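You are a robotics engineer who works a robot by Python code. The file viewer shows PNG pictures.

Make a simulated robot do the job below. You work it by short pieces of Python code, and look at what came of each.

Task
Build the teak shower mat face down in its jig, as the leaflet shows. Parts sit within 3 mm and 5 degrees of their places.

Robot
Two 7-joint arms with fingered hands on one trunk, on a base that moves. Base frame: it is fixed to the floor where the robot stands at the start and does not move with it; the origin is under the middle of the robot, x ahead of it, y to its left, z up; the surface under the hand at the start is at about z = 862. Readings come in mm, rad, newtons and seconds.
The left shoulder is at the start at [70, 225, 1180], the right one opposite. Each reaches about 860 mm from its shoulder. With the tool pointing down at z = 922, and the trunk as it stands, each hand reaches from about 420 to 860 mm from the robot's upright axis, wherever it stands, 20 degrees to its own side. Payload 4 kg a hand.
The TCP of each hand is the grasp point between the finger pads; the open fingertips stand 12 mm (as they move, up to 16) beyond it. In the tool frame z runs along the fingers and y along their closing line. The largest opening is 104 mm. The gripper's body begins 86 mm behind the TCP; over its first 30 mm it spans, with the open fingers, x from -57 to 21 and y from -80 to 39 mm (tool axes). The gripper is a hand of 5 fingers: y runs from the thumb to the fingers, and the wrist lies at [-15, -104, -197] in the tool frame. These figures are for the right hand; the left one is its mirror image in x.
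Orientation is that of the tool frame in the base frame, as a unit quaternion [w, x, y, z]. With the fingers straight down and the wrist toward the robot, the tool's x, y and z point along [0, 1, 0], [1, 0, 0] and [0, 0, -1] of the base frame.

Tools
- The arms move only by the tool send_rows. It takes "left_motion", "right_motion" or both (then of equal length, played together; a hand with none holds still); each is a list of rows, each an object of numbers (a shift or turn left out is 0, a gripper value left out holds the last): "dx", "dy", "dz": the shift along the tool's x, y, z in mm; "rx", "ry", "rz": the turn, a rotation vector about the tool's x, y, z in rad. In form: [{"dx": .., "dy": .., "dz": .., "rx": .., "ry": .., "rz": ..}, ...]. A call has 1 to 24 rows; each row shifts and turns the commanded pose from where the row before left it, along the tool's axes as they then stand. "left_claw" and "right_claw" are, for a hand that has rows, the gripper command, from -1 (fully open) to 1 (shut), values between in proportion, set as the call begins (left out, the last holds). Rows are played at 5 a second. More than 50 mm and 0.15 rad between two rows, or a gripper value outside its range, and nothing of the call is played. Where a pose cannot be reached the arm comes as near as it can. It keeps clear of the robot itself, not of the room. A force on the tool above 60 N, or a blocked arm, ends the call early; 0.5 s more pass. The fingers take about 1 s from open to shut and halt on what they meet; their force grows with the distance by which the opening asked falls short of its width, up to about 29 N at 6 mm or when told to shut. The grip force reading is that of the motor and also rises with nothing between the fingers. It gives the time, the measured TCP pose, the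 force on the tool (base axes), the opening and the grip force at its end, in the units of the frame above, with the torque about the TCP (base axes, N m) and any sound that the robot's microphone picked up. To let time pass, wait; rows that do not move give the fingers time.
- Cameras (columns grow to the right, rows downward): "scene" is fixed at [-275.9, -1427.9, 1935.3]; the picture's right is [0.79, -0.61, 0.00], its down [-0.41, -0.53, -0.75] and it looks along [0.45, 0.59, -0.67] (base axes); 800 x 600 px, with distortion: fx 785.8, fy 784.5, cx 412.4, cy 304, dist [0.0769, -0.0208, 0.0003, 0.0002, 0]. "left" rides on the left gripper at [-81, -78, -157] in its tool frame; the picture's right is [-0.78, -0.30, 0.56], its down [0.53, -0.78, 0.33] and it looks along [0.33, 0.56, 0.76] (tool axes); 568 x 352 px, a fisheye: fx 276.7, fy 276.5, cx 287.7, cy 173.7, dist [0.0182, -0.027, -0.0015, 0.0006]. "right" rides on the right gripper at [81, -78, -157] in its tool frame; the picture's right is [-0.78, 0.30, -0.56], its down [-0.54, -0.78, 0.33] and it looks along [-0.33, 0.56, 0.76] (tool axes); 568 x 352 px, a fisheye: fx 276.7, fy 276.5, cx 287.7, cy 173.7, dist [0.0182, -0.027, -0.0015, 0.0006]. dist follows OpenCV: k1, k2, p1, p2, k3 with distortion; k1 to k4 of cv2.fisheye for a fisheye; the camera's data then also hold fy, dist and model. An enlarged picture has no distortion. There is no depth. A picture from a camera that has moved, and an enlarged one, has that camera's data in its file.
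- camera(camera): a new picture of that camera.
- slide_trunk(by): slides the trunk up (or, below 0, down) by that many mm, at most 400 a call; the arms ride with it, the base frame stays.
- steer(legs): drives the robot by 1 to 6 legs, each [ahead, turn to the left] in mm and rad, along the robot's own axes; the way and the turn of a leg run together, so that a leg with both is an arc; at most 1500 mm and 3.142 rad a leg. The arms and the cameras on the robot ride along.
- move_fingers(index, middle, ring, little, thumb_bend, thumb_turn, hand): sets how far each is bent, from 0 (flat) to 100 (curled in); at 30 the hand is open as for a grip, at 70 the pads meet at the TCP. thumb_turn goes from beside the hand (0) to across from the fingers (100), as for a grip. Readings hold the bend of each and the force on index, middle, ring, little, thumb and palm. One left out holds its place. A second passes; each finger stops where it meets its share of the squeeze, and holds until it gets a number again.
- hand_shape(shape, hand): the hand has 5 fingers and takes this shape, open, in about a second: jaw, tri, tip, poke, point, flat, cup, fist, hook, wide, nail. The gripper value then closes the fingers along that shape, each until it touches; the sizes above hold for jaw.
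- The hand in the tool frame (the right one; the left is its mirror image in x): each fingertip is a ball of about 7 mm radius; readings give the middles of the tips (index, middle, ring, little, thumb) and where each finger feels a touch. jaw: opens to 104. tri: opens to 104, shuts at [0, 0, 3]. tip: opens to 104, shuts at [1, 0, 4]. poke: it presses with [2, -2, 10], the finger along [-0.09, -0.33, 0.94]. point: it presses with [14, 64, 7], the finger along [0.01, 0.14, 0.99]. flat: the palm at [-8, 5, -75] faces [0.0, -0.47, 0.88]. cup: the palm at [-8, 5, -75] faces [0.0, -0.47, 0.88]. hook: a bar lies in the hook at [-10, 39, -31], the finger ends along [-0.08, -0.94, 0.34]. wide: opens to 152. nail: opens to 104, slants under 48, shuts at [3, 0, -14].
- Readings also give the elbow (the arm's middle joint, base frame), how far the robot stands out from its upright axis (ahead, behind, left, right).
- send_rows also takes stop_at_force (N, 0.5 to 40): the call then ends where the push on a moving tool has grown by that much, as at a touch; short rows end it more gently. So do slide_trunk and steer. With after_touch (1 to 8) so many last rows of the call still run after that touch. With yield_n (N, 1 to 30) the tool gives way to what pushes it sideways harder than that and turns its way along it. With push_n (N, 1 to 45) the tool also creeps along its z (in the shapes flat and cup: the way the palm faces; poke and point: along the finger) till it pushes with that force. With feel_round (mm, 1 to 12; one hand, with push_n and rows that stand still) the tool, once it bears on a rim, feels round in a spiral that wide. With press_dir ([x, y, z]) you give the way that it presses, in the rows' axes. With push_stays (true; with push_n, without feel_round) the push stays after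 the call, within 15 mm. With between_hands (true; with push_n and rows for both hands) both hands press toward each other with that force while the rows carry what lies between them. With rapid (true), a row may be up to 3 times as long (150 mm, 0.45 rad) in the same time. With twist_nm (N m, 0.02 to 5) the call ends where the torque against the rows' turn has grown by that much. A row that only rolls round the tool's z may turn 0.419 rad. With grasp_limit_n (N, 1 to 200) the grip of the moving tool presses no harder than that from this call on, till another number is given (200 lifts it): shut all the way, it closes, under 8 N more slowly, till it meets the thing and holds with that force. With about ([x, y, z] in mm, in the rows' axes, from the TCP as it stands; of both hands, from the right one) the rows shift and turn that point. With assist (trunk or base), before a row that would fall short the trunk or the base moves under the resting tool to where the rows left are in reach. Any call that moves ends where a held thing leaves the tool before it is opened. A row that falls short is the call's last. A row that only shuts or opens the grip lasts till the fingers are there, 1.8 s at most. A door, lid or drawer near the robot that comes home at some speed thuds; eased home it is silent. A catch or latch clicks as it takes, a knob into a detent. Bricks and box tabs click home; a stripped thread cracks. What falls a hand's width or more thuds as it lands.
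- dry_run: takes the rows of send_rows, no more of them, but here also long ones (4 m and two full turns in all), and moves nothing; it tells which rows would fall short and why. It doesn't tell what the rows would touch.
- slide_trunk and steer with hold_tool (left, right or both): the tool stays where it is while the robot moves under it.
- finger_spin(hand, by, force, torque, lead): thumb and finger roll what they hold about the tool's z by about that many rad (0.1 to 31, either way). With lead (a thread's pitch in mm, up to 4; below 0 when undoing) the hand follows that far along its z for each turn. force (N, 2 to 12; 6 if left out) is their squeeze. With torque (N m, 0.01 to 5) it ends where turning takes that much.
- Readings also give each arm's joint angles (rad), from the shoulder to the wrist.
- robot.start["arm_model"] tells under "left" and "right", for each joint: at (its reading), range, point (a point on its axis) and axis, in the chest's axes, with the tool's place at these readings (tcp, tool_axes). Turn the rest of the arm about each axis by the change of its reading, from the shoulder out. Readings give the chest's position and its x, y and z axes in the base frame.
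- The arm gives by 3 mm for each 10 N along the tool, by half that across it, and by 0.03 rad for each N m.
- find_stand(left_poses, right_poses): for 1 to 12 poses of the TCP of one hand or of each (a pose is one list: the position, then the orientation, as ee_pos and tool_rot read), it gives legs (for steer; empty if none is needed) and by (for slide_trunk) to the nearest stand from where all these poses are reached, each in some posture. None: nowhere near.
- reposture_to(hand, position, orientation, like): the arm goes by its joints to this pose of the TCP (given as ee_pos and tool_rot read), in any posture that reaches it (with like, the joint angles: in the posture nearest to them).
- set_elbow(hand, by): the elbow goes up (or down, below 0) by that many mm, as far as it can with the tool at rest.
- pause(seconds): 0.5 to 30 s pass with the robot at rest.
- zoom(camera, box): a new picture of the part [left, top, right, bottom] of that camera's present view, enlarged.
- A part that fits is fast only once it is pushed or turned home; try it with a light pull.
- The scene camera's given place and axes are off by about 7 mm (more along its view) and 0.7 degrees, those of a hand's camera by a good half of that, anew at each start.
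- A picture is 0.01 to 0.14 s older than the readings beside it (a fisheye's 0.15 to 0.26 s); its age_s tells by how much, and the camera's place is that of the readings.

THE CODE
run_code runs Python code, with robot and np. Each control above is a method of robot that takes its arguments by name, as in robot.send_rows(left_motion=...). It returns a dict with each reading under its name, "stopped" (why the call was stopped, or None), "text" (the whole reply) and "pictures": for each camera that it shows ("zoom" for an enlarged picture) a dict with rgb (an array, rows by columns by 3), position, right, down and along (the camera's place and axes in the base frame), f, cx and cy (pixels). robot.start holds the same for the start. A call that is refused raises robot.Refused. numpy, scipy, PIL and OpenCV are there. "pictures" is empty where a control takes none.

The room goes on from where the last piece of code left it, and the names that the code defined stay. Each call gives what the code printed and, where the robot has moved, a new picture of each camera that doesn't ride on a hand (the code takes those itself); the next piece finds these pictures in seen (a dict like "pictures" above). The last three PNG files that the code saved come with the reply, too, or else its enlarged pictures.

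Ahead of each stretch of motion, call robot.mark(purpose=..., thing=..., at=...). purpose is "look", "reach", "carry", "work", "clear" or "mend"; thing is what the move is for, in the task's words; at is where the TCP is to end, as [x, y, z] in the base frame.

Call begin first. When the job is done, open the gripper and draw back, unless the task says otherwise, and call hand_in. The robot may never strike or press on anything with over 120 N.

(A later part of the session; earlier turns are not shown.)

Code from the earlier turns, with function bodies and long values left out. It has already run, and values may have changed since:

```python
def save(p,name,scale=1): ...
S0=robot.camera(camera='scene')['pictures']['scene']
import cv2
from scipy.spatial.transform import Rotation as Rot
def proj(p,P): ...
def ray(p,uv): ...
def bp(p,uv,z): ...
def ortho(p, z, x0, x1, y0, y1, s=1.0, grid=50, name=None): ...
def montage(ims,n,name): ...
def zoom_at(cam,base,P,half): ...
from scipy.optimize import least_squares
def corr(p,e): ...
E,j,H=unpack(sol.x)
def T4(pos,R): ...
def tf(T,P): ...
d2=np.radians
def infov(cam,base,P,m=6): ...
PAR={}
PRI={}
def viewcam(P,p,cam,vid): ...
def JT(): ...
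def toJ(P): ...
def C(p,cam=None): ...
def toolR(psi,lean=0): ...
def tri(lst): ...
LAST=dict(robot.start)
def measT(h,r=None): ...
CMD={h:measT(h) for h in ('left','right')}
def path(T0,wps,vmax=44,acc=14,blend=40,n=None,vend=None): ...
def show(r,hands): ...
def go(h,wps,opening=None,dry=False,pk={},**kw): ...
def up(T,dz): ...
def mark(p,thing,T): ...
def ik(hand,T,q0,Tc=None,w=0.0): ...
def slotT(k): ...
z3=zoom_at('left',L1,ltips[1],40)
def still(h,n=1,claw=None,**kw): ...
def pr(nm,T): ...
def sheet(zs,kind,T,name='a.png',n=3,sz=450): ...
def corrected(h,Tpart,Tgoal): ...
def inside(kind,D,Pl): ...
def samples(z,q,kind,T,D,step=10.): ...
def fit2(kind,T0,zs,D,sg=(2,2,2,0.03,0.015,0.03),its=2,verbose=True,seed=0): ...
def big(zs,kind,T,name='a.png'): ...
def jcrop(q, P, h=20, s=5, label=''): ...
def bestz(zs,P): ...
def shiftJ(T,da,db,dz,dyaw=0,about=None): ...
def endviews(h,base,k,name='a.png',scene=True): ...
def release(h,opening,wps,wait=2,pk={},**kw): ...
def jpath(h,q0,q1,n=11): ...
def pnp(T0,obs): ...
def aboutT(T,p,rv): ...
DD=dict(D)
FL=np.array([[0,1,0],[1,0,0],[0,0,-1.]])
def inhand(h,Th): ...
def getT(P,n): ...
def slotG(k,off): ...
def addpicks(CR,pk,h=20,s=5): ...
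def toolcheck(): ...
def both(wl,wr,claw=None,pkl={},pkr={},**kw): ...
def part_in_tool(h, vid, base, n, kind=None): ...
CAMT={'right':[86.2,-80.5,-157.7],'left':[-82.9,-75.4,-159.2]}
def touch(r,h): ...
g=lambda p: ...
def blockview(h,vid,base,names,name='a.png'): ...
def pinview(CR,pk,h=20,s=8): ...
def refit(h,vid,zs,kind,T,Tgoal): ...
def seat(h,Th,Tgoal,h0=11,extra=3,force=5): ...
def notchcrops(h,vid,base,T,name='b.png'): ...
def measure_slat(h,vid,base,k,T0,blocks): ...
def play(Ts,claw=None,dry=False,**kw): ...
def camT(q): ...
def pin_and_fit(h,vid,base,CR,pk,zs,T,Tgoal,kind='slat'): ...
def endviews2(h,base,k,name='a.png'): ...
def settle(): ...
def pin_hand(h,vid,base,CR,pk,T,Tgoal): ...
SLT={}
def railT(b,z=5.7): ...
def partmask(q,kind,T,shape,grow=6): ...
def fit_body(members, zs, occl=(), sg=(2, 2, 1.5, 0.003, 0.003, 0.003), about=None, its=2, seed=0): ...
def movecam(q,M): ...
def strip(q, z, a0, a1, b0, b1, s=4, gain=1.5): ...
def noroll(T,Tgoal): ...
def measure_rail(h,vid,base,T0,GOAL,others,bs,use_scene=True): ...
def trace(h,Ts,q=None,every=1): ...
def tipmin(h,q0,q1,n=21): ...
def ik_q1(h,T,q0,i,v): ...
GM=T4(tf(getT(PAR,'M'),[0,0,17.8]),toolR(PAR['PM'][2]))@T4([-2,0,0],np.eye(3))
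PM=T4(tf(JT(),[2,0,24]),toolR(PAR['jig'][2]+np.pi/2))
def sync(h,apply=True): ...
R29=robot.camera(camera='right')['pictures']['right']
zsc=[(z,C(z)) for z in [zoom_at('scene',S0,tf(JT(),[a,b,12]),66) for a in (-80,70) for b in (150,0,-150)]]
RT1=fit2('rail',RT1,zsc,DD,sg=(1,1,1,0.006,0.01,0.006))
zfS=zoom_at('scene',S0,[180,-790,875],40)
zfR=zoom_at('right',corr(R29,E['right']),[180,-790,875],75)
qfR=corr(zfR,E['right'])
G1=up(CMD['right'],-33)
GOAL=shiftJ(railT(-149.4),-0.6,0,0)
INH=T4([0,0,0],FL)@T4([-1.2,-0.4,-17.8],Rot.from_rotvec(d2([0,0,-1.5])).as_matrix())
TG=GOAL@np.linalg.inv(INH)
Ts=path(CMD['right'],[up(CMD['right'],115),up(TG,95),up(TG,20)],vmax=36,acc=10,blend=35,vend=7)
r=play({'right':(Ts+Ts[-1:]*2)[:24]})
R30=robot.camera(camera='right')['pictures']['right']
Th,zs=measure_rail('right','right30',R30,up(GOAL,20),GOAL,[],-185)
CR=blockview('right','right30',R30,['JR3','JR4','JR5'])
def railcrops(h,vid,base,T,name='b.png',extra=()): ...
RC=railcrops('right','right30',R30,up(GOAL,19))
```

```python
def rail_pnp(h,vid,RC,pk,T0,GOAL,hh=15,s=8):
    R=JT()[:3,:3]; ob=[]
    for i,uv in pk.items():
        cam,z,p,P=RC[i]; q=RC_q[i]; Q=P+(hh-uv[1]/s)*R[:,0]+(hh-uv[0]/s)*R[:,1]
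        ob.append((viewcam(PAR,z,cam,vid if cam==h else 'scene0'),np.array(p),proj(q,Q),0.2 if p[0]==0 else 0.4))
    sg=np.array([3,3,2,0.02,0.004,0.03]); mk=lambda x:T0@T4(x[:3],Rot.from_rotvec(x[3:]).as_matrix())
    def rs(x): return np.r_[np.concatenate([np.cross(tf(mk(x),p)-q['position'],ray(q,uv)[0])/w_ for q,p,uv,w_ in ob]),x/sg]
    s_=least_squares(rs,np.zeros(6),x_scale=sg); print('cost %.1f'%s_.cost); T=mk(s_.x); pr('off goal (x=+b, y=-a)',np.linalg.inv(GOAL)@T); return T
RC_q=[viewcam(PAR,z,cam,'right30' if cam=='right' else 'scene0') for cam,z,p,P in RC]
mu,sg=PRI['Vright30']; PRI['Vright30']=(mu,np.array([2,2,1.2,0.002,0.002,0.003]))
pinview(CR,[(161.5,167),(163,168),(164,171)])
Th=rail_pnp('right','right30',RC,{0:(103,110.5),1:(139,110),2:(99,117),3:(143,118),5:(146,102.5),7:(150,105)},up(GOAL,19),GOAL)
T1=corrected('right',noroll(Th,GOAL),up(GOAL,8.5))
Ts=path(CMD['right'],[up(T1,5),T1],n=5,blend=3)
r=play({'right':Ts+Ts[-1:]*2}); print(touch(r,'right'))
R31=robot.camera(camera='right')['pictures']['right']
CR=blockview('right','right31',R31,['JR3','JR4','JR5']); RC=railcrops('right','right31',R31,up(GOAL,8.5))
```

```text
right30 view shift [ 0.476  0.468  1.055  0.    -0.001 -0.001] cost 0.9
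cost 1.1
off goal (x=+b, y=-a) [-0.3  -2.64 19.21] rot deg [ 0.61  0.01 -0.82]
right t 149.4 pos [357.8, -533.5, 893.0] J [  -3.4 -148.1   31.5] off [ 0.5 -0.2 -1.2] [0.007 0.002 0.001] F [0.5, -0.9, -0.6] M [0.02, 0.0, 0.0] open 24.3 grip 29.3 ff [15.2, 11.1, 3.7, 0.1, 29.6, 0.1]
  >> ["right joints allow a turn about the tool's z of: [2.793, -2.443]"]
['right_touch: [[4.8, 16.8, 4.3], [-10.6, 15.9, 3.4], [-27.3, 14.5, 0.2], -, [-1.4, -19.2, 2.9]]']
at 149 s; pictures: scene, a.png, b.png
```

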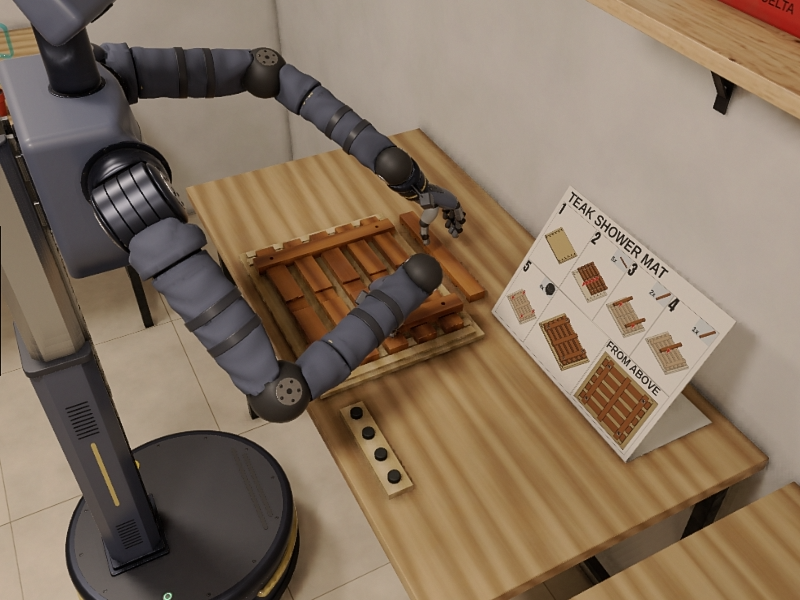

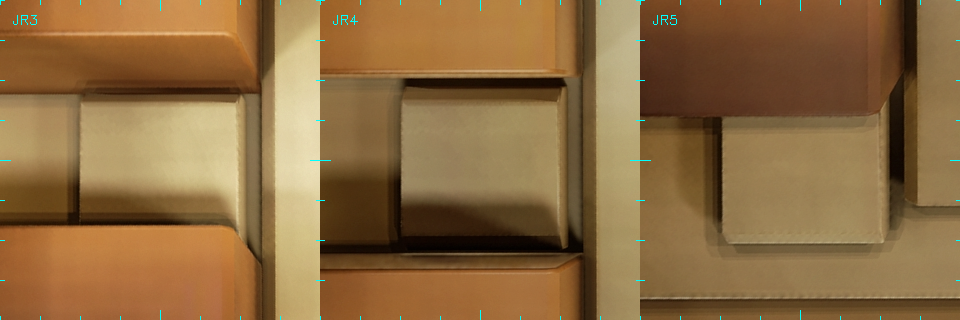

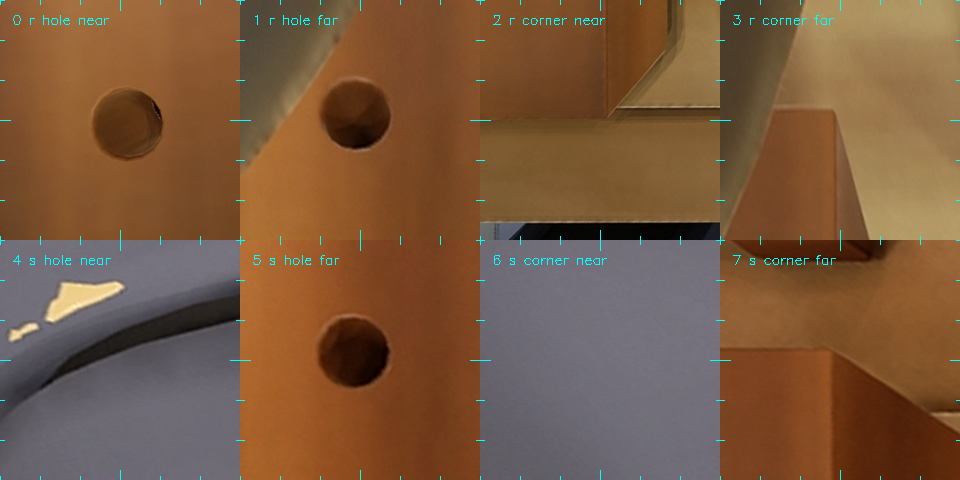

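```python
import inspect
RC_q=[viewcam(PAR,z,cam,'right31' if cam=='right' else 'scene0') for cam,z,p,P in RC]
mu,sg=PRI['Vright31']; PRI['Vright31']=(mu,np.array([2,2,1.2,0.002,0.002,0.003]))
montage([jcrop(q,P,20,8,n) for (h,vid,z,q,n,P) in CR],3,'a.png')
montage([jcrop(q,P,15,8,'%d %s'%(i,cam)) for i,((cam,z,p,P),q) in enumerate(zip(RC,RC_q))],4,'b.png')
pinview(CR,[(159,167),(161,167),(162,165)])
picks={0:(127.5,123),1:(115.5,114),2:(128,118),3:(115,110),5:(113.5,111),7:(111,109)}
Th=rail_pnp('right','right31',RC,picks,up(GOAL,8.5),GOAL)
print(toJ(CMD['right'][:3,3]), toJ(measT('right')[:3,3]))
```

```text
right31 view shift [ 0.816  0.46   0.008  0.    -0.    -0.002] cost 0.5
cost 0.4
off goal (x=+b, y=-a) [-0.36 -0.53  8.82] rot deg [-0.38 -0.01  0.03]
[  -3.888 -147.964   32.752] [  -3.353 -148.116   31.508]
at 149 s; pictures: a.png, b.png
```

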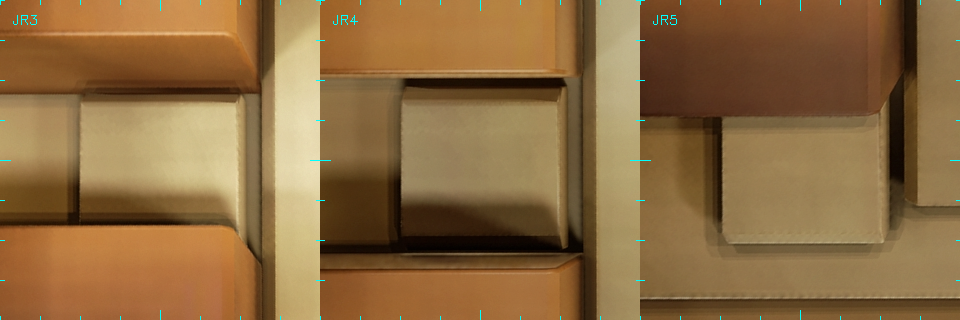

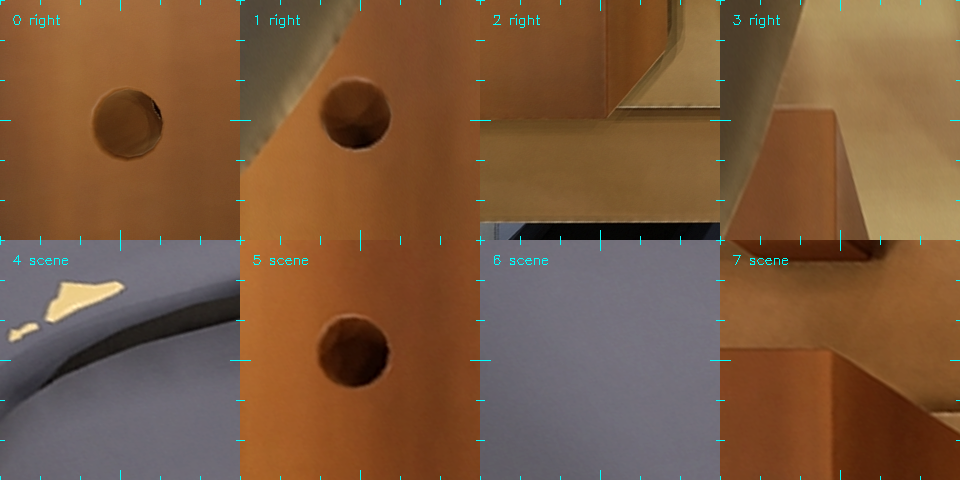

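```python
h='right'
T=shiftJ(CMD[h],-0.4,0.3,-3.2)
mark('carry','end rail',T)
r=go(h,[T],pk=dict(n=3),stop_at_force=5)
show(r) if False else None
print(r['stopped'], toJ(measT(h)[:3,3]), toJ(CMD[h][:3,3]))
print({k:v for k,v in r.items() if 'force' in k and 'right' in k})
print(r['text'][:1500])
```

```text
right t 150.7 pos [357.4, -533.4, 893.1] J [  -3.8 -148.1   31.6] off [ 0.2 -0.3 -0.1] [0.007 0.002 0.001] F [1.0, -0.4, -1.8] M [-0.01, -0.04, -0.03] open 24.4 grip 28.8 ff [14.5, 11.2, 3.7, 0.0, 29.3, 0.0]
STOPPED: stopped in row 3 (right hand): the force on the tool changed by as much as was asked; the commanded pose now lies on the row's line, as far along as the tool got
  >> ["right joints allow a turn about the tool's z of: [2.793, -2.443]", "stopped in row 3 (right hand): the force on the tool changed by as much as was asked; the commanded pose now lies on the row's line, as far along as the tool got"]
stopped in row 3 (right hand): the force on the tool changed by as much as was asked; the commanded pose now lies on the row's line, as far along as the tool got [  -3.764 -148.083   31.608] [  -4.024 -147.862   31.663]
{'right_contact_force': [1.0, -0.4, -1.8], 'right_gripper_force': 28.8, 'right_finger forces': [14.5, 11.2, 3.7, 0.0, 29.3, 0.0]}
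t: 150.7
left_ee_pos: [605.1, -394.4, 913.1]
left_tool_rot: [-0.001, 0.763, 0.646, 0.001]
left_contact_force: [-0.3, -0.3, -0.3]
left_moment: [-0.02, 0.0, 0.0]
left_opening: 52.2
left_gripper_force: 0.1
left_shape: jaw
left_bend: [51.0, 50.0, 50.0, 50.0, 49.0, 100.0]
left_finger forces: [0.0, 0.1, 0.0, 0.1, 0.0, 0.0]
left_fingertips: [[-5.2, 32.7, 4.8], [11.2, 33.0, 4.2], [27.8, 32.8, -0.1], [43.5, 35.4, -11.8], [0.2, -33.4, 3.4]]
left_joint angles: [1.454, -0.028, -2.019, 0.984, -2.129, 0.899, -1.738]
left_elbow: [376.6, -109.7, 1237.1]
right_ee_pos: [357.4, -533.4, 893.1]
right_tool_rot: [0.004, 0.062, 0.998, 0.003]
right_contact_force: [1.0, -0.4, -1.8]
right_moment: [-0.01, -0.04, -0.03]
right_opening: 24.4
right_gripper_force: 28.8
right_shape: jaw
right_bend: [60.0, 60.0, 61.0, 65.0, 57.0, 100.0]
right_finger forces: [14.5, 11.2, 3.7, 0.0, 29.3, 0.0]
right_fingertips: [[5.2, 21.0, 3.8], [-10.7, 20.4, 4.3], [-27.4, 19.8, 0.5], [-43.2, 17.3, -12.2], [0.0, -24.4, 3.1]]
right_touch: [[4.9, 17.3, 3.6], [-10.4, 16.1, 4.4], [-28.4, 15.2, -0.3], -, [-1.1, -19.4, 3.0]]
right_joint angles: [0.349, 0.675, -0.363, 1.693, 1.365, -1.541, -1.204]
right_elbow: [53.1, -685.8, 1043.6]
right joints allow a turn about the tool's z of: [2.793, -2.443]
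trunk travel left (down, up): [-778.0, 162.0]
robot x, y, heading: [-45.8, -240.0, -0.175]
stands out: [736.0, 270.0, 308.0, 504.0]
chest position: [-46.4, -234.8, 1282.9]
chest axes: [[0.9846, -0.1746, -0.0002], [0.1746, 0.9846, 0.0002], [0.0
at 151 s; pictures: scene
```

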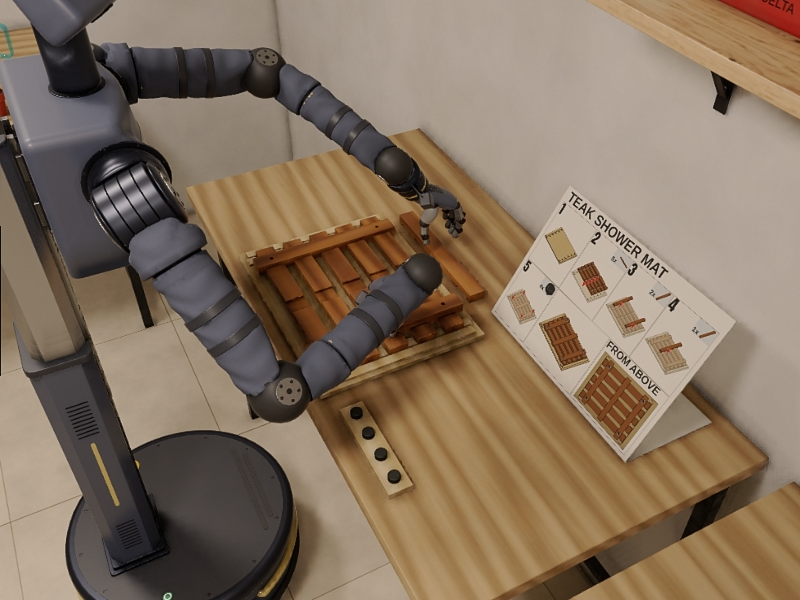

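```python
h='right'
mark('clear','end rail',up(CMD[h],21))
T0=CMD[h].copy()
Tp=shiftJ(T0,0,0,0); 
Ts=[up(T0,0.5),up(T0,0.5)]+path(up(T0,0.5),[up(T0,21)],n=3)
r=play({h:Ts},{h:1-46/52})
q=robot.camera(camera='right')['pictures']['right']
save(q['rgb'],'a.png') if False else None
from PIL import Image
Image.fromarray(q['rgb']).resize((1136,704)).save('a.png')
```

```text
right t 152.9 pos [357.7, -533.2, 915.6] J [  -3.5 -147.8   54.1] off [ 0.5 -0.1  1.4] [0.005 0.002 0.001] F [-0.8, -1.3, 0.4] M [0.01, 0.0, 0.01] open 46.3 grip 0.0 ff [0.0, 0.0, 0.0, 0.0, 0.0, 0.1]
  >> ["right joints allow a turn about the tool's z of: [2.967, -2.443]"]
at 153 s; pictures: scene, a.png
```

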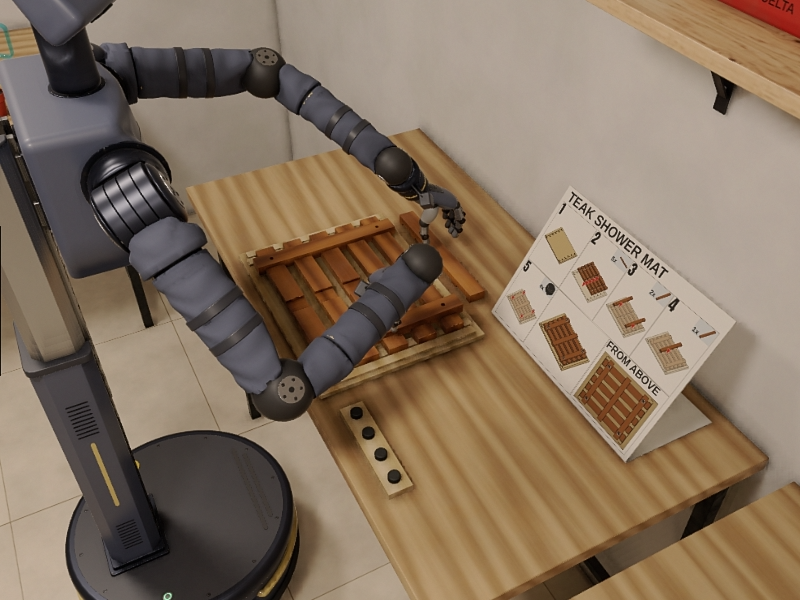

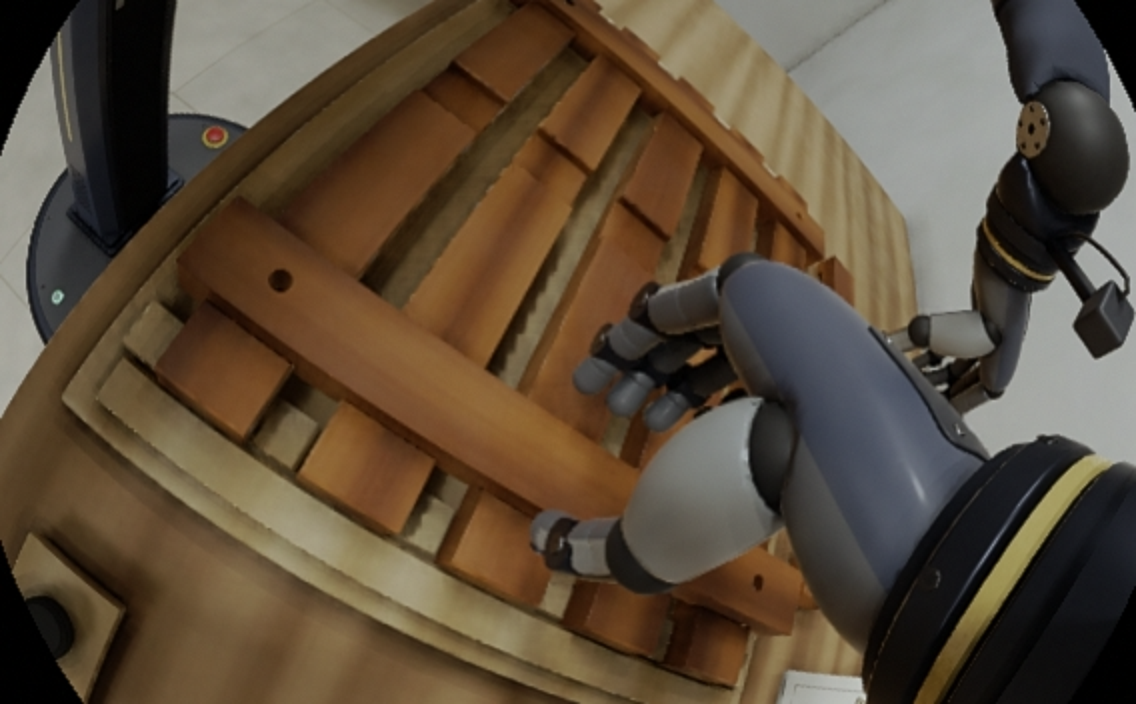

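```python
h='right'
Tpress=shiftJ(CMD[h],0,-1.5,0)
mark('work','end rail',up(Tpress,-15))
r=play({h:[Tpress]},{h:1})
r=still(h,8,push_n=25)
print(r['text'][-700:])
```

```text
right t 153.5 pos [357.0, -535.6, 914.9] J [  -3.8 -150.3   53.4] off [ 0.1 -1.   0.7] [0.007 0.002 0.001] F [0.0, 0.2, 0.7] M [-0.01, 0.05, 0.0] open 35.6 grip 0.1 ff [0.1, 0.0, 0.1, 0.0, 0.1, 0.1]
  >> ["right joints allow a turn about the tool's z of: [2.967, -2.443]"]
right t 155.6 pos [355.8, -540.6, 901.3] J [  -4.2 -155.4   39.8] off [ -1.1  -6.  -12.9] [-0.015 -0.004 -0.005] F [-5.3, -11.3, 24.7] M [-0.42, 0.14, -0.04] open 0.5 grip 9.7 ff [0.1, 0.0, 0.0, 0.1, 39.7, 0.0]
  >> ["right joints allow a turn about the tool's z of: [2.793, -2.443]"]
aw
right_bend: [72.0, 73.0, 72.0, 72.0, 70.0, 100.0]
right_finger forces: [0.1, 0.0, 0.0, 0.1, 39.7, 0.0]
right_fingertips: [[6.1, -0.5, 2.3], [-10.6, -3.1, 1.2], [-28.0, -0.9, -0.2], [-43.4, 2.8, -12.4], [-1.0, -7.4, 3.0]]
right_touch: [-, -, -, -, [1.7, -9.5, 8.7]]
right_joint angles: [0.36, 0.689, -0.363, 1.705, 1.36, -1.55, -1.19]
right_elbow: [53.8, -690.9, 1047.2]
right joints allow a turn about the tool's z of: [2.793, -2.443]
trunk travel left (down, up): [-778.0, 162.0]
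robot x, y, heading: [-45.9, -240.0, -0.175]
stands out: [734.0, 270.0, 308.0, 508.0]
chest position: [-49.6, -234.8, 1283.6]
chest axes: [[0.9845, -0.1754, 0.0024], [0.1754, 0.9845, 0.0008], [-0.0025, -0.0004, 1.0]]
at 156 s; pictures: scene
```

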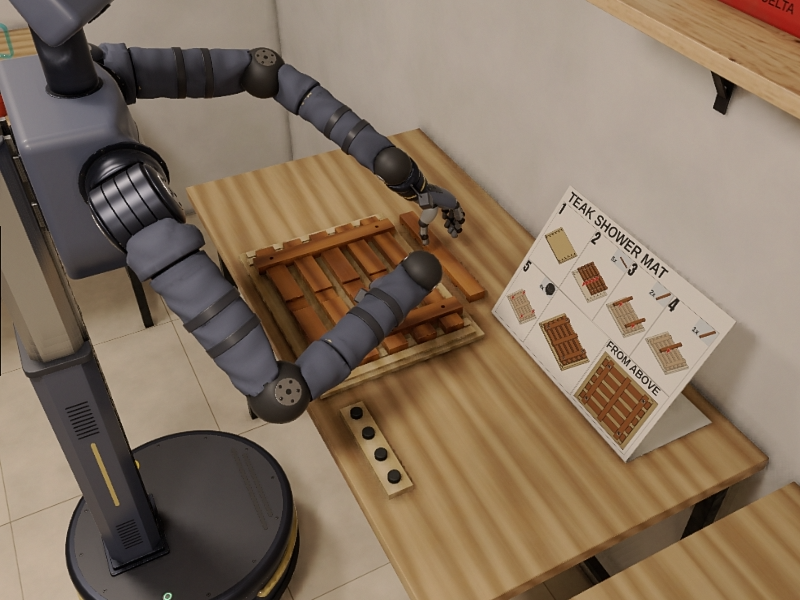

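```python
base=robot.camera(camera='right')['pictures']['right']
CR=blockview('right','right32',base,['JR3','JR4','JR5'])
RC=railcrops('right','right32',base,GOAL)
Image.fromarray(base['rgb']).resize((1136,704)).save('c.png')
```

```text
at 159 s; pictures: a.png, b.png, c.png
```

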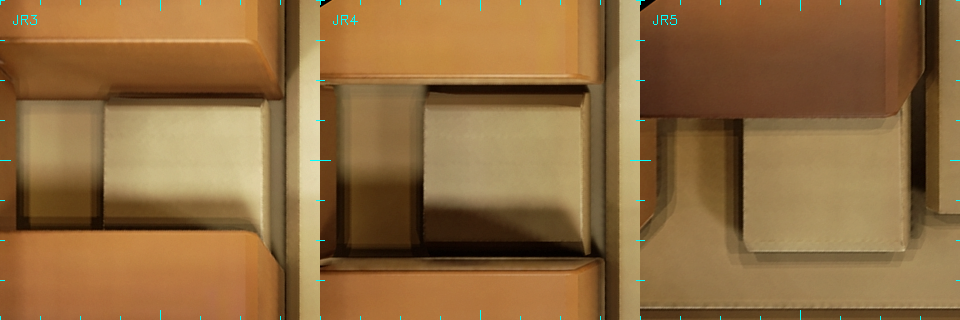

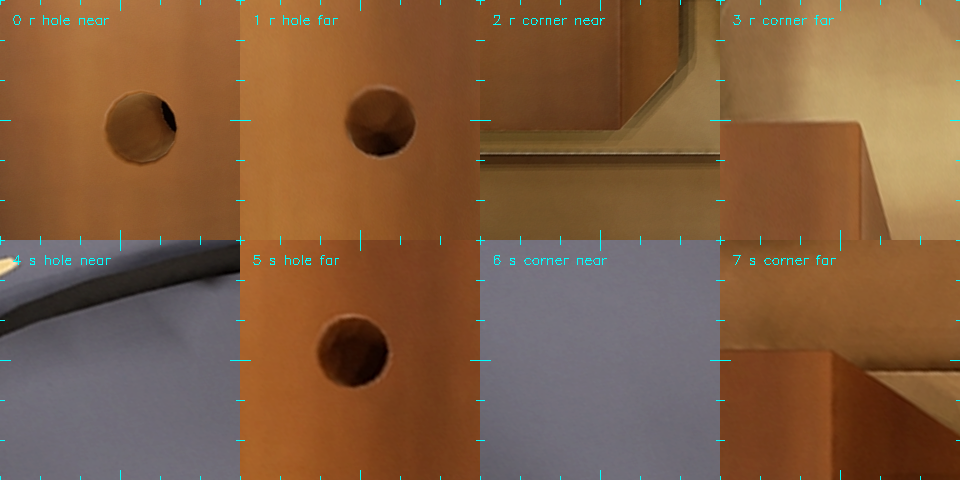

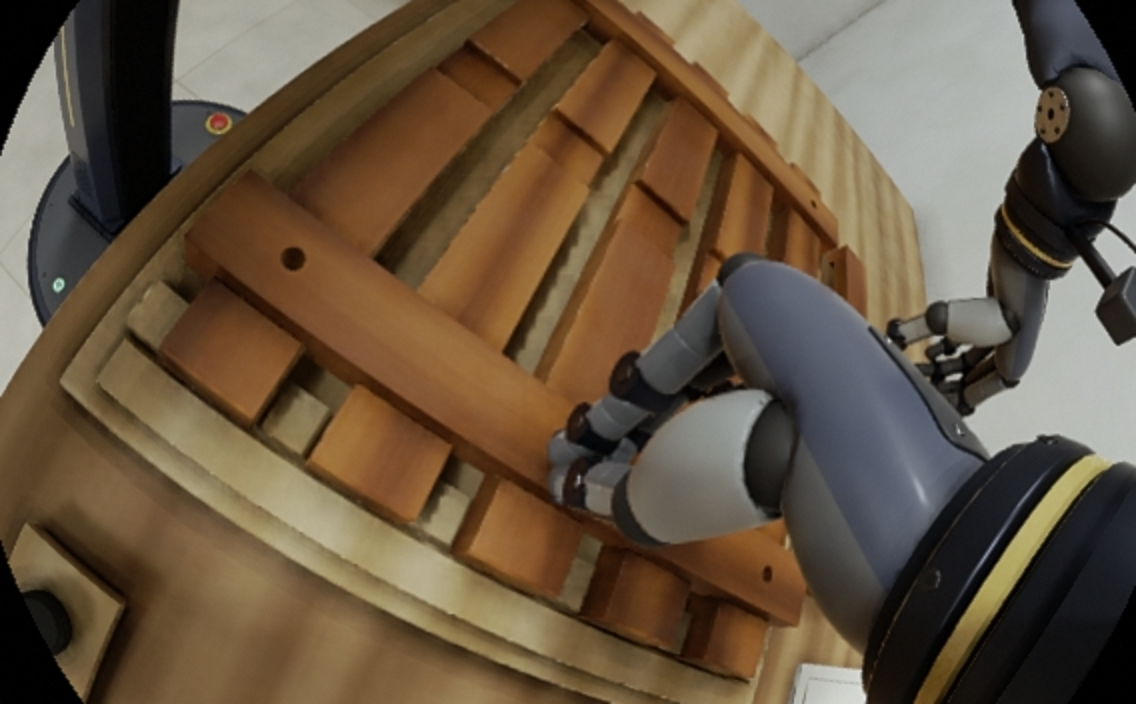

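```python
RC_q=[viewcam(PAR,z,cam,'right32' if cam=='right' else 'scene0') for cam,z,p,P in RC]
mu,sg=PRI['Vright32']; PRI['Vright32']=(mu,np.array([3,3,2.5,0.003,0.003,0.003]))
pinview(CR,[(183.5,171),(185,172),(183,173)])
picks={0:(141,127),1:(140,121),2:(141,129),3:(140,122),5:(113,111),7:(112,111)}
RT2=rail_pnp('right','right32',RC,picks,GOAL,GOAL)
```

```text
right32 view shift [ 1.794 -1.308  2.36  -0.    -0.001  0.   ] cost 1.1
cost 0.9
off goal (x=+b, y=-a) [ 0.16 -0.76  0.51] rot deg [0.1  0.   0.12]
at 159 s; pictures: none, as the robot has not moved
```

```python
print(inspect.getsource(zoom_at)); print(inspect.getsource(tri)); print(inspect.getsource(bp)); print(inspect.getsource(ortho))
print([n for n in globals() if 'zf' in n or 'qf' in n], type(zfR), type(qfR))
FP=[np.array([x,y,876.]) for x,y in [(200,-662),(192,-711),(183,-760),(175,-809)]]
q0=corr(S0,E['scene'])
ZF=[zoom_at('scene',q0,P,50) for P in FP]
QF=[viewcam(PAR,z,'scene','scene0') for z in ZF]
montage([jcrop(q,P,25,6,'s%d'%i) for i,(q,P) in enumerate(zip(QF,FP))]+[jcrop(qfR,P,25,6,'r%d'%i) for i,P in enumerate(FP)],4,'a.png')
Image.fromarray(ZF[1]['rgb']).save('b.png')
Image.fromarray(zfR['rgb']).save('c.png')
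print(toJ(qfR['position']), toJ(QF[0]['position']))
```

```text
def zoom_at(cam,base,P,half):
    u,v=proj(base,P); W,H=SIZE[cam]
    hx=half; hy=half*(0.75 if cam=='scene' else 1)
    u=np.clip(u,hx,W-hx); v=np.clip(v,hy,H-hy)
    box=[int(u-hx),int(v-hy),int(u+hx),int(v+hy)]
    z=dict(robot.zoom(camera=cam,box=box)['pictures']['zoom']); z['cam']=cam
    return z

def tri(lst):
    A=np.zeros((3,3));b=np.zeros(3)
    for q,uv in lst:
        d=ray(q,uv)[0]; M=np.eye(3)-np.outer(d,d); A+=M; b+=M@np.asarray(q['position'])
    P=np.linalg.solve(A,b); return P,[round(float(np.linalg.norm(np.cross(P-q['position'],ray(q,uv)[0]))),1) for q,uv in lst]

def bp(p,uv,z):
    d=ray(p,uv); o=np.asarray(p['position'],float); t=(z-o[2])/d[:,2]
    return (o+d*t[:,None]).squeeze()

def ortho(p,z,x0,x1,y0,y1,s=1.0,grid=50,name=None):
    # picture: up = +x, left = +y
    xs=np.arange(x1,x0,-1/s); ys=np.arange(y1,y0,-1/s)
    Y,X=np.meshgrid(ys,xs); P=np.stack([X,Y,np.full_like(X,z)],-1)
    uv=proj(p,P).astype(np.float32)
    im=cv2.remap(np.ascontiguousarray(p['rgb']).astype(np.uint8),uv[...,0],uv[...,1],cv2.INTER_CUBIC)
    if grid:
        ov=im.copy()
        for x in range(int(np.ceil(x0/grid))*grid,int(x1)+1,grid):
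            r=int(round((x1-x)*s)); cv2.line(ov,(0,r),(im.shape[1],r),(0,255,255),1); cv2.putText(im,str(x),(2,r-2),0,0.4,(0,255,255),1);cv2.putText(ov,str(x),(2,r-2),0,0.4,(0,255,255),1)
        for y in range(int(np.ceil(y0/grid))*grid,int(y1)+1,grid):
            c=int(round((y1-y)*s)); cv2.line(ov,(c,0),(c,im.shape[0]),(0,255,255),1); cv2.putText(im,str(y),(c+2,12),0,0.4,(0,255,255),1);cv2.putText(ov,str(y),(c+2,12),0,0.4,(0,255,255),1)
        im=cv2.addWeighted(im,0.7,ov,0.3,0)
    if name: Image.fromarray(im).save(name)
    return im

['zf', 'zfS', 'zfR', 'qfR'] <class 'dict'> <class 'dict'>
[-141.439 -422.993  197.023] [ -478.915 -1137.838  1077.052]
at 161 s; pictures: a.png, b.png, c.png
```

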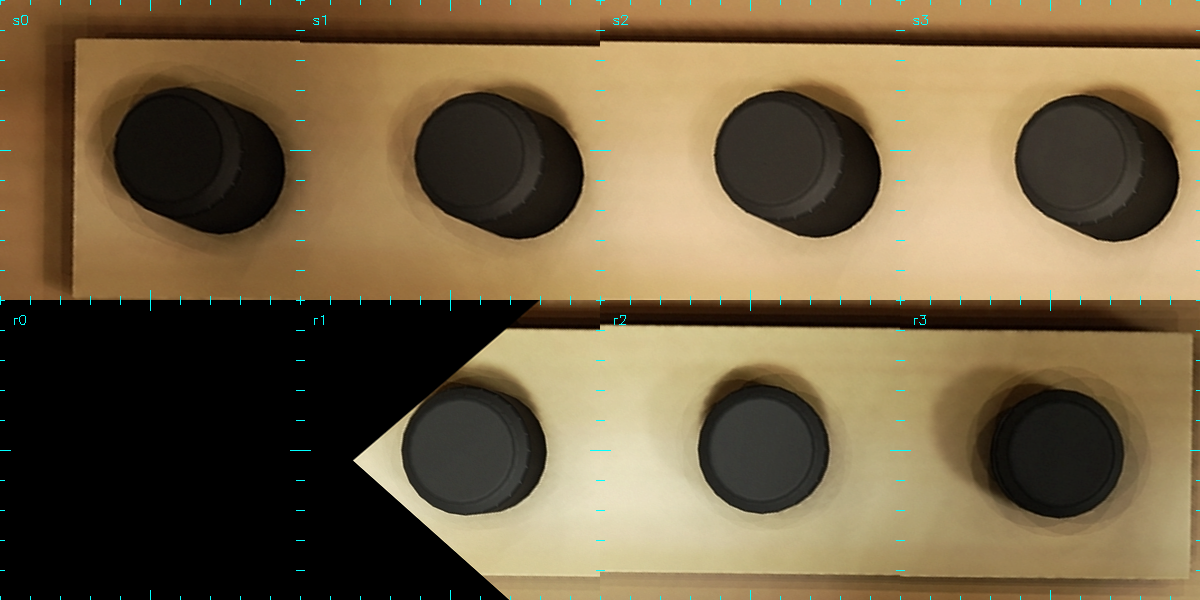

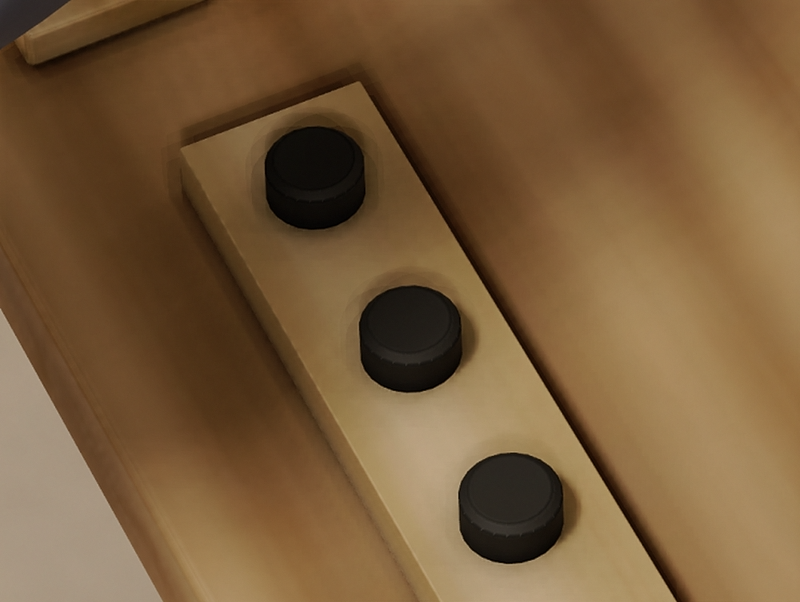

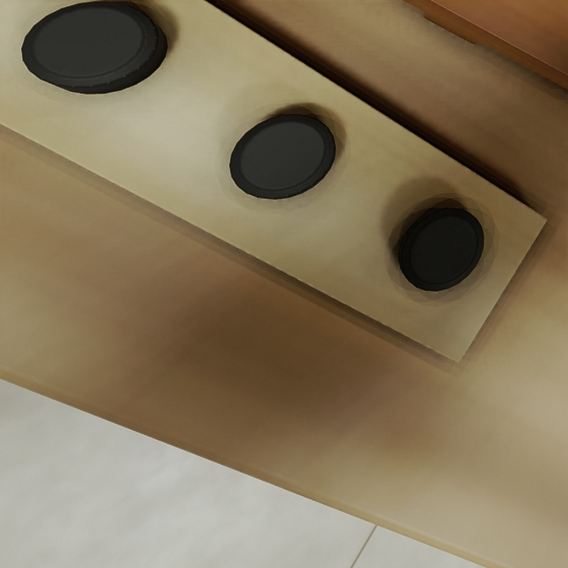

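```python
def footpts(T,R_,H,c,peg=None):
    a=np.linspace(0,2*np.pi,72,endpoint=False); ci=np.c_[np.cos(a),np.sin(a),0*a]
    P=np.r_[ci*R_,ci*R_+[0,0,H-c],ci*(R_-c)+[0,0,H]]
    return tf(T,P)
def blob(q,P,thr=None):
    im=q['rgb'].astype(float); g=cv2.GaussianBlur(im[...,0],(0,0),1.0)
    u,v=proj(q,P); 
    ins=np.median(g[int(v)-4:int(v)+5,int(u)-4:int(u)+5])
    t=thr or ins+28
    m=(g<t).astype(np.uint8); n,lab=cv2.connectedComponents(m); m=(lab==lab[int(v),int(u)]).astype(np.uint8)
    cs,_=cv2.findContours(m,cv2.RETR_EXTERNAL,cv2.CHAIN_APPROX_NONE); return max(cs,key=len)[:,0,:].astype(float)
DIRS=np.c_[np.cos(np.arange(24)*np.pi/12),np.sin(np.arange(24)*np.pi/12)]
OB=[]
for i in range(4):
    OB.append((i,QF[i],(blob(QF[i],FP[i]+[0,-3,0])@DIRS.T).max(0)+0.4))
    if i>0: OB.append((i,qfR,(blob(qfR,FP[i]+[0,-3,0])@DIRS.T).max(0)+0.4))
def rs(x):
    R_,H,c,z0=x[:4]; r=[]
    for i,q,s in OB:
        T=T4([x[4+2*i],x[5+2*i],z0],np.eye(3)); r.append((proj(q,footpts(T,R_,H,c))@DIRS.T).max(0)-s)
    return np.concatenate(r)
s_=least_squares(rs,np.r_[11,12,2,863,np.array(FP)[:,:2].ravel()],loss='soft_l1')
print(s_.x[:4], np.abs(s_.fun).reshape(len(OB),-1).mean(1))
FOOT=[np.array([s_.x[4+2*i],s_.x[5+2*i],s_.x[3]]) for i in range(4)]
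for P in FOOT: print(P,toJ(P))
print(np.diff(FOOT,axis=0))
FR,FH,FC=s_.x[:3]
# leaflet step 5
z=robot.zoom(camera='scene',box=[495,265,575,325])['pictures']['zoom']; Image.fromarray(z['rgb']).save('a.png')
```

```text
[ 11.46    7.425   0.107 862.347] [0.862 0.909 1.614 0.703 1.531 0.726 2.189]
[ 201.376 -662.681  862.347] [-136.389 -301.275    0.855]
[ 192.446 -711.687  862.347] [-137.133 -351.083    0.855]
[ 183.683 -761.276  862.347] [-137.617 -401.438    0.855]
[ 174.955 -810.501  862.347] [-138.127 -451.428    0.855]
[[ -8.93  -49.006   0.   ]
 [ -8.763 -49.589   0.   ]
 [ -8.728 -49.224   0.   ]]
at 163 s; pictures: a.png
```

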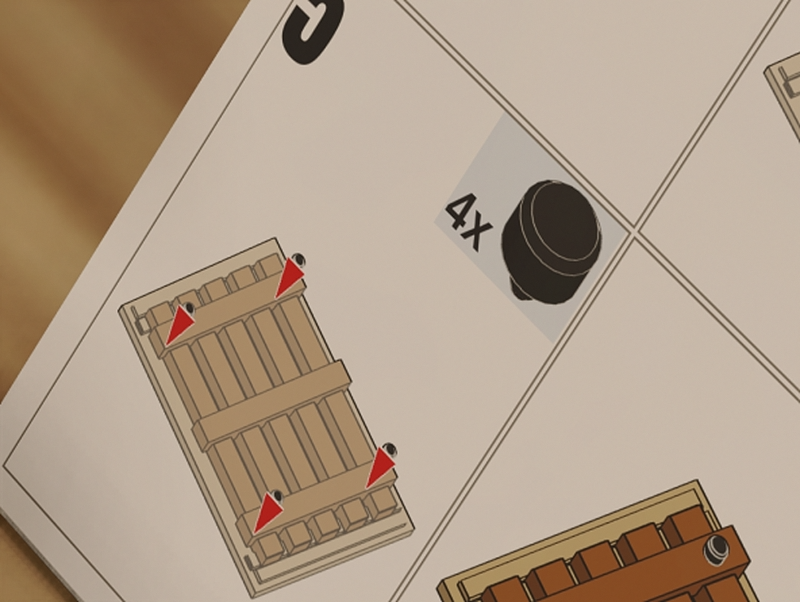

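```python
print([j['range'] for j in robot.start['arm_model']['right']['joints']] if 'joints' in robot.start['arm_model']['right'] else robot.start['arm_model']['right'])
yawJ=np.arctan2(JT()[1,0],JT()[0,0])
def JP(a,b,z): return tf(JT(),[a,b,z])
def TJ(a,b,z,psi,lean=0): return T4(JP(a,b,z),toolR(yawJ+np.radians(psi),lean))
q_now=np.array(LAST['right_joint angles'])
for nm,(a,b,z) in dict(f0=(-136,-301,13),f3=(-138,-451,13),NR=(-124,-149,39),FR=(123,-149,39),NL=(-124,150,39),FL=(123,150,39)).items():
    for psi in (0,30,60,90,120):
        q=q_now.copy()
        P0=np.array([-4,-150,39,90.]);P1=np.array([a,b,z,psi])
        for t in np.linspace(0,1,12):
            p=P0+(P1-P0)*t; q,e,el=ik('right',TJ(*p),q)
        print(nm,psi,np.round(q,2),round(e,1),np.round(toJ(el)))
```

```text
{'at': [-0.2234, 1.08455, 1.00723, 2.25357, 1.37724, -1.82143, 0.26267], 'range': [[-1.15192, 2.96706], [-0.40143, 2.56563], [-2.56563, 2.56563], [0.03491, 2.51327], [-2.86234, 2.86234], [-2.00713, 2.00713], [-3.00197, 3.00197]], 'point': [[69.8, -154.8, 0.1], [69.8, -224.8, 0.1], [59.6, -312.3, -45.0], [49.4, -524.4, -138.0], [115.8, -518.2, -61.9], [241.8, -465.2, 98.6], [274.9, -465.2, 54.7]], 'axis': [[0.0, -1.0, 0.0002], [-0.9752, 0.0, 0.2213], [-0.1034, -0.8842, -0.4556], [-0.7199, -0.2495, 0.6477], [0.5978, 0.2514, 0.7612], [0.2077, -0.9657, 0.1558], [0.6018, 0.0006, -0.7987]], 'slides': [False, False, False, False, False, False, False], 'tcp': [346.2, -450.1, -98.6], 'tool_axes': [[-0.0003, 1.0, 0.0005], [1.0, 0.0003, -0.0001], [-0.0001, 0.0005, -1.0]]}
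f0 0 [-0.6   0.38  0.47  2.26  0.64 -1.14 -0.11] 0.0 [-544. -274.  161.]
f0 30 [-0.63  0.63  0.48  2.12  1.12 -1.11 -0.62] 0.0 [-529. -345.  199.]
f0 60 [-0.53  0.82  0.38  1.95  1.45 -1.25 -1.12] 0.0 [-486. -390.  222.]
f0 90 [-0.33  0.97  0.15  1.81  1.62 -1.46 -1.53] 0.0 [-430. -420.  242.]
f0 120 [-0.03  1.04 -0.17  1.72  1.62 -1.68 -1.89] 0.0 [-376. -428.  251.]
f3 0 [-0.58  0.58  0.73  1.88  1.05 -1.09 -0.44] 0.0 [-524. -336.  189.]
f3 30 [-0.56  0.75  0.68  1.68  1.44 -1.22 -1.02] 0.0 [-500. -379.  217.]
f3 60 [-0.44  0.92  0.52  1.47  1.64 -1.44 -1.51] 0.0 [-456. -415.  242.]
f3 90 [-0.22  1.07  0.2   1.31  1.71 -1.64 -1.93] 0.0 [-405. -438.  268.]
f3 120 [ 0.06  1.12 -0.14  1.25  1.63 -1.83 -2.32] 0.0 [-362. -443.  279.]
NR 0 [-0.47  0.24 -0.03  2.48  0.09 -1.36  0.2 ] 0.0 [-513. -223.  126.]
NR 30 [-0.44  0.53  0.04  2.41  0.62 -1.25 -0.16] 0.0 [-491. -312.  156.]
NR 60 [-0.31  0.76 -0.01  2.27  1.09 -1.24 -0.61] 0.0 [-443. -372.  187.]
NR 90 [-0.07  0.85 -0.19  2.11  1.38 -1.41 -1.06] 0.0 [-385. -390.  200.]
NR 120 [ 0.19  0.82 -0.4   1.97  1.49 -1.68 -1.44] 0.0 [-328. -382.  198.]
FR 0 [ 0.34  0.3  -0.24  1.73  0.21 -1.36  0.27] 0.0 [-263. -240.  130.]
FR 30 [ 0.41  0.46 -0.29  1.62  0.71 -1.26 -0.24] 0.0 [-251. -288.  157.]
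FR 60 [ 0.56  0.51 -0.37  1.4   1.1  -1.34 -0.83] 0.0 [-218. -302.  185.]
FR 90 [ 0.75  0.46 -0.48  1.1   1.29 -1.57 -1.38] 0.0 [-170. -288.  217.]
FR 120 [ 0.97  0.36 -0.63  0.75  1.31 -1.8  -1.92] 0.0 [-121. -253.  258.]
NL 0 [-0.19 -0.21 -0.92  2.03 -0.73 -1.56  0.64] 0.0 [-433.  -60.  106.]
NL 30 [-0.07 -0.05 -0.87  2.12 -0.27 -1.49  0.24] 0.0 [-397. -115.   93.]
NL 60 [ 0.1   0.09 -0.83  2.11  0.26 -1.46 -0.13] 0.0 [-338. -163.   96.]
NL 90 [ 0.3   0.16 -0.84  1.98  0.72 -1.49 -0.53] 0.0 [-277. -185.  113.]
NL 120 [ 0.48  0.13 -0.9   1.78  1.05 -1.61 -0.97] 0.0 [-225. -176.  136.]
FL 0 [ 0.51 -0.26 -0.61  1.34 -0.29 -1.38  0.65] 0.0 [-217.  -51.  155.]
FL 30 [ 0.56 -0.12 -0.63  1.38  0.16 -1.26  0.15] 0.0 [-198.  -98.  155.]
FL 60 [ 0.69 -0.03 -0.66  1.24  0.65 -1.22 -0.42] 0.0 [-165. -125.  179.]
FL 90 [ 0.86 -0.06 -0.69  0.94  1.02 -1.33 -1.03] 0.0 [-127. -116.  220.]
FL 120 [ 1.19 -0.29 -0.72  0.17  1.22 -1.47 -1.8 ] 0.0 [-91. -41. 320.]
at 163 s; pictures: none, as the robot has not moved
```

```python
bl=robot.camera(camera='left')['pictures']['left']
ql=corr(bl,E['left'])
TM=getT(PAR,'M'); print(toJ(TM[:3,3]), toJ(GM[:3,3]), toJ(CMD['left'][:3,3]), toJ(PM[:3,3]))
im=cv2.resize(bl['rgb'],None,fx=2,fy=2,interpolation=cv2.INTER_CUBIC)
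c=np.array([[x,y,z] for z in (0,20.5) for x,y in ((-18,-159),(18,-159),(18,159),(-18,159))],float)
for u,v in proj(ql,tf(TM,c)): cv2.circle(im,(int(2*u),int(2*v)),3,(0,255,255),1)
Image.fromarray(im).save('a.png')
```

```text
[218.516  31.155 -12.053] [218.517  29.155   5.747] [218.517  29.155  50.747] [ 2.  0. 24.]
at 165 s; pictures: a.png
```

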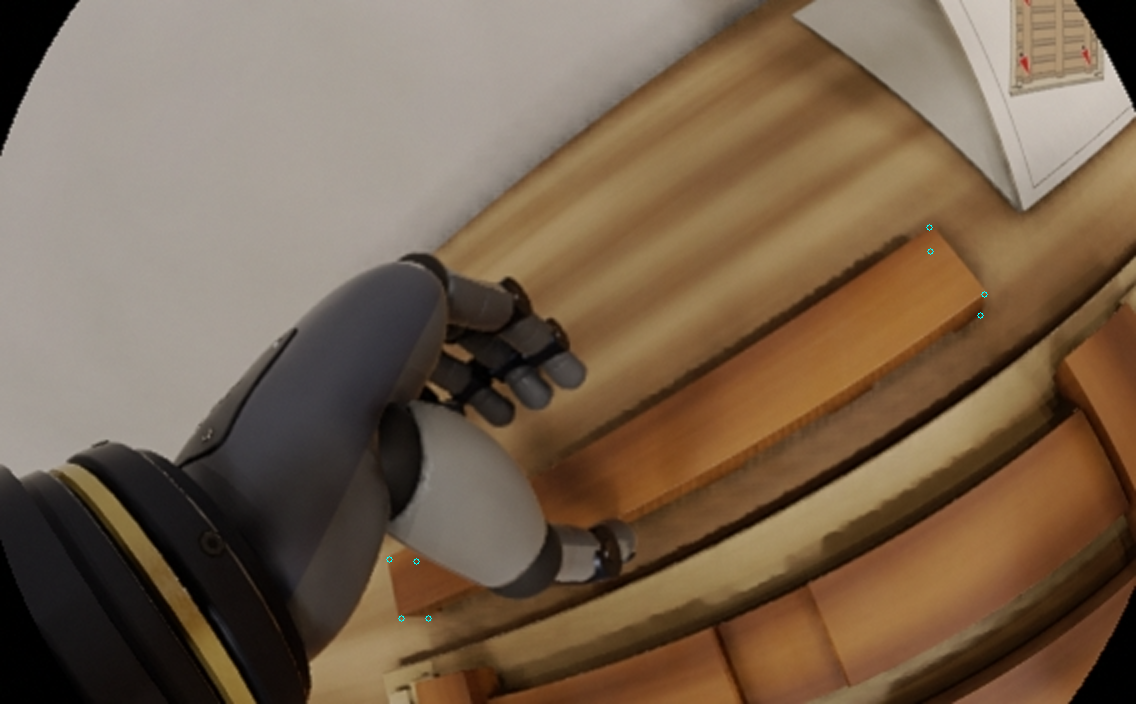

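```python
TMh,zsM=part_in_tool('left','left19',bl,'M')
print(toJ(TMh[:3,3])); pr('vs model',np.linalg.inv(TM)@TMh)
ql['position']=tf(measT('left'),CAMT['left'])
z=zoom_at('left',ql,JP(190,10,0),90); q=corr(z,E['left']); q['position']=ql['position']
montage([jcrop(q,JP(190,-15,0),50,5,'z=0'),jcrop(q,JP(190,-15,8.5),50,5,'z=8.5')],2,'a.png')
print(toJ(measT('left')[:3,3]))
```

```text
fit2 n 96 score 0.47 x [-0.573 -1.578 -0.485 -0.001  0.    -0.004]
[217.943  29.576 -12.538]
vs model [-0.57 -1.58 -0.48] rot deg [-0.08  0.   -0.24]
[216.356  28.038  51.608]
at 169 s; pictures: a.png
```

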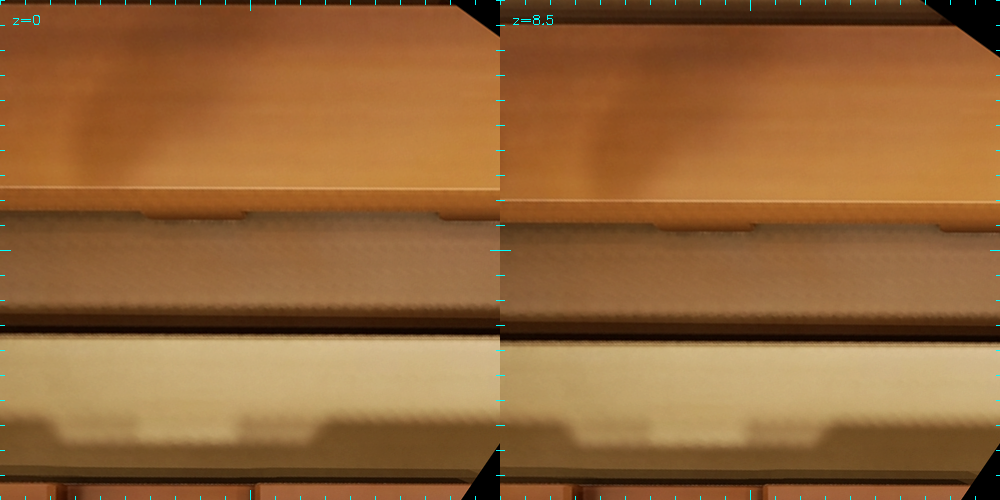

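```python
h='right'
CMD[h]=up(CMD[h],-22)
sync(h)
print(toJ(CMD[h][:3,3]))
PSI=60
def footgrasp(Pb,dz=0,psi=PSI):
    # Pb: middle of the foot's underside; tool so that the foot lies at tool (-2.7, 0)
    R=toolR(yawJ+np.radians(psi)); return T4(np.asarray(Pb)+[0,0,13.0+dz]-R@[-2.7,0,0],R)
GM2=shiftJ(GM,0.7,0,0)
HF0=footgrasp(FOOT[0],35)
T0=CMD[h]
wr=[T4(np.r_[T0[:2,3],JP(0,0,100)[2]],T0[:3,:3]), up(HF0,45), HF0]
Tr=path(T0,wr,vmax=40,blend=50); print(len(Tr))
for T in Tr: print(toJ(T[:3,3]))
Tl=path(CMD['left'],[GM2],n=len(Tr))
trace('right',Tr,every=3)
play({'left':Tl,'right':Tr},dry=True)
```

```text
sync right [ 0.247 -0.662 -2.139]
[  -3.672 -149.975   28.524]
11
[  -3.672 -149.975   35.36 ]
[  -3.672 -149.975   55.869]
[  -6.784 -153.43    85.256]
[ -23.353 -171.826   98.797]
[ -49.279 -200.611   97.925]
[ -75.41  -229.625   96.736]
[-101.541 -258.638   95.547]
[-127.407 -287.356   93.973]
[-138.552 -299.731   75.946]
[-138.727 -299.925   55.691]
[-138.727 -299.925   48.855]
[ 0.36  0.67 -0.37  1.69  1.36 -1.54 -1.2 ] 0.0 [-279. -348.  184.]
[ 0.33  0.78 -0.25  1.86  1.45 -1.6  -1.03] 0.0 [-294. -375.  203.]
[-0.25  0.86  0.31  2.07  1.48 -1.5  -0.96] 0.0 [-423. -399.  213.]
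[-0.47  0.72  0.52  2.04  1.42 -1.47 -1.05] 0.0 [-483. -371.  200.]
[-0.47  0.72  0.5   2.03  1.41 -1.46 -1.07] 0.0 [-483. -369.  198.]
every row is in reach
left fingertips at the last pose, as now bent (base frame): [[637.0, -406.0, 863.0], [640.0, -389.0, 863.0], [643.0, -373.0, 867.0], [647.0, -358.0, 879.0], [572.0, -389.0, 864.0]]
right fingertips at the last pose, as now bent (base frame): [[194.0, -658.0, 908.0], [208.0, -667.0, 908.0], [221.0, -679.0, 911.0], [234.0, -686.0, 923.0], [193.0, -670.0, 907.0]]
at 172 s; pictures: scene
```

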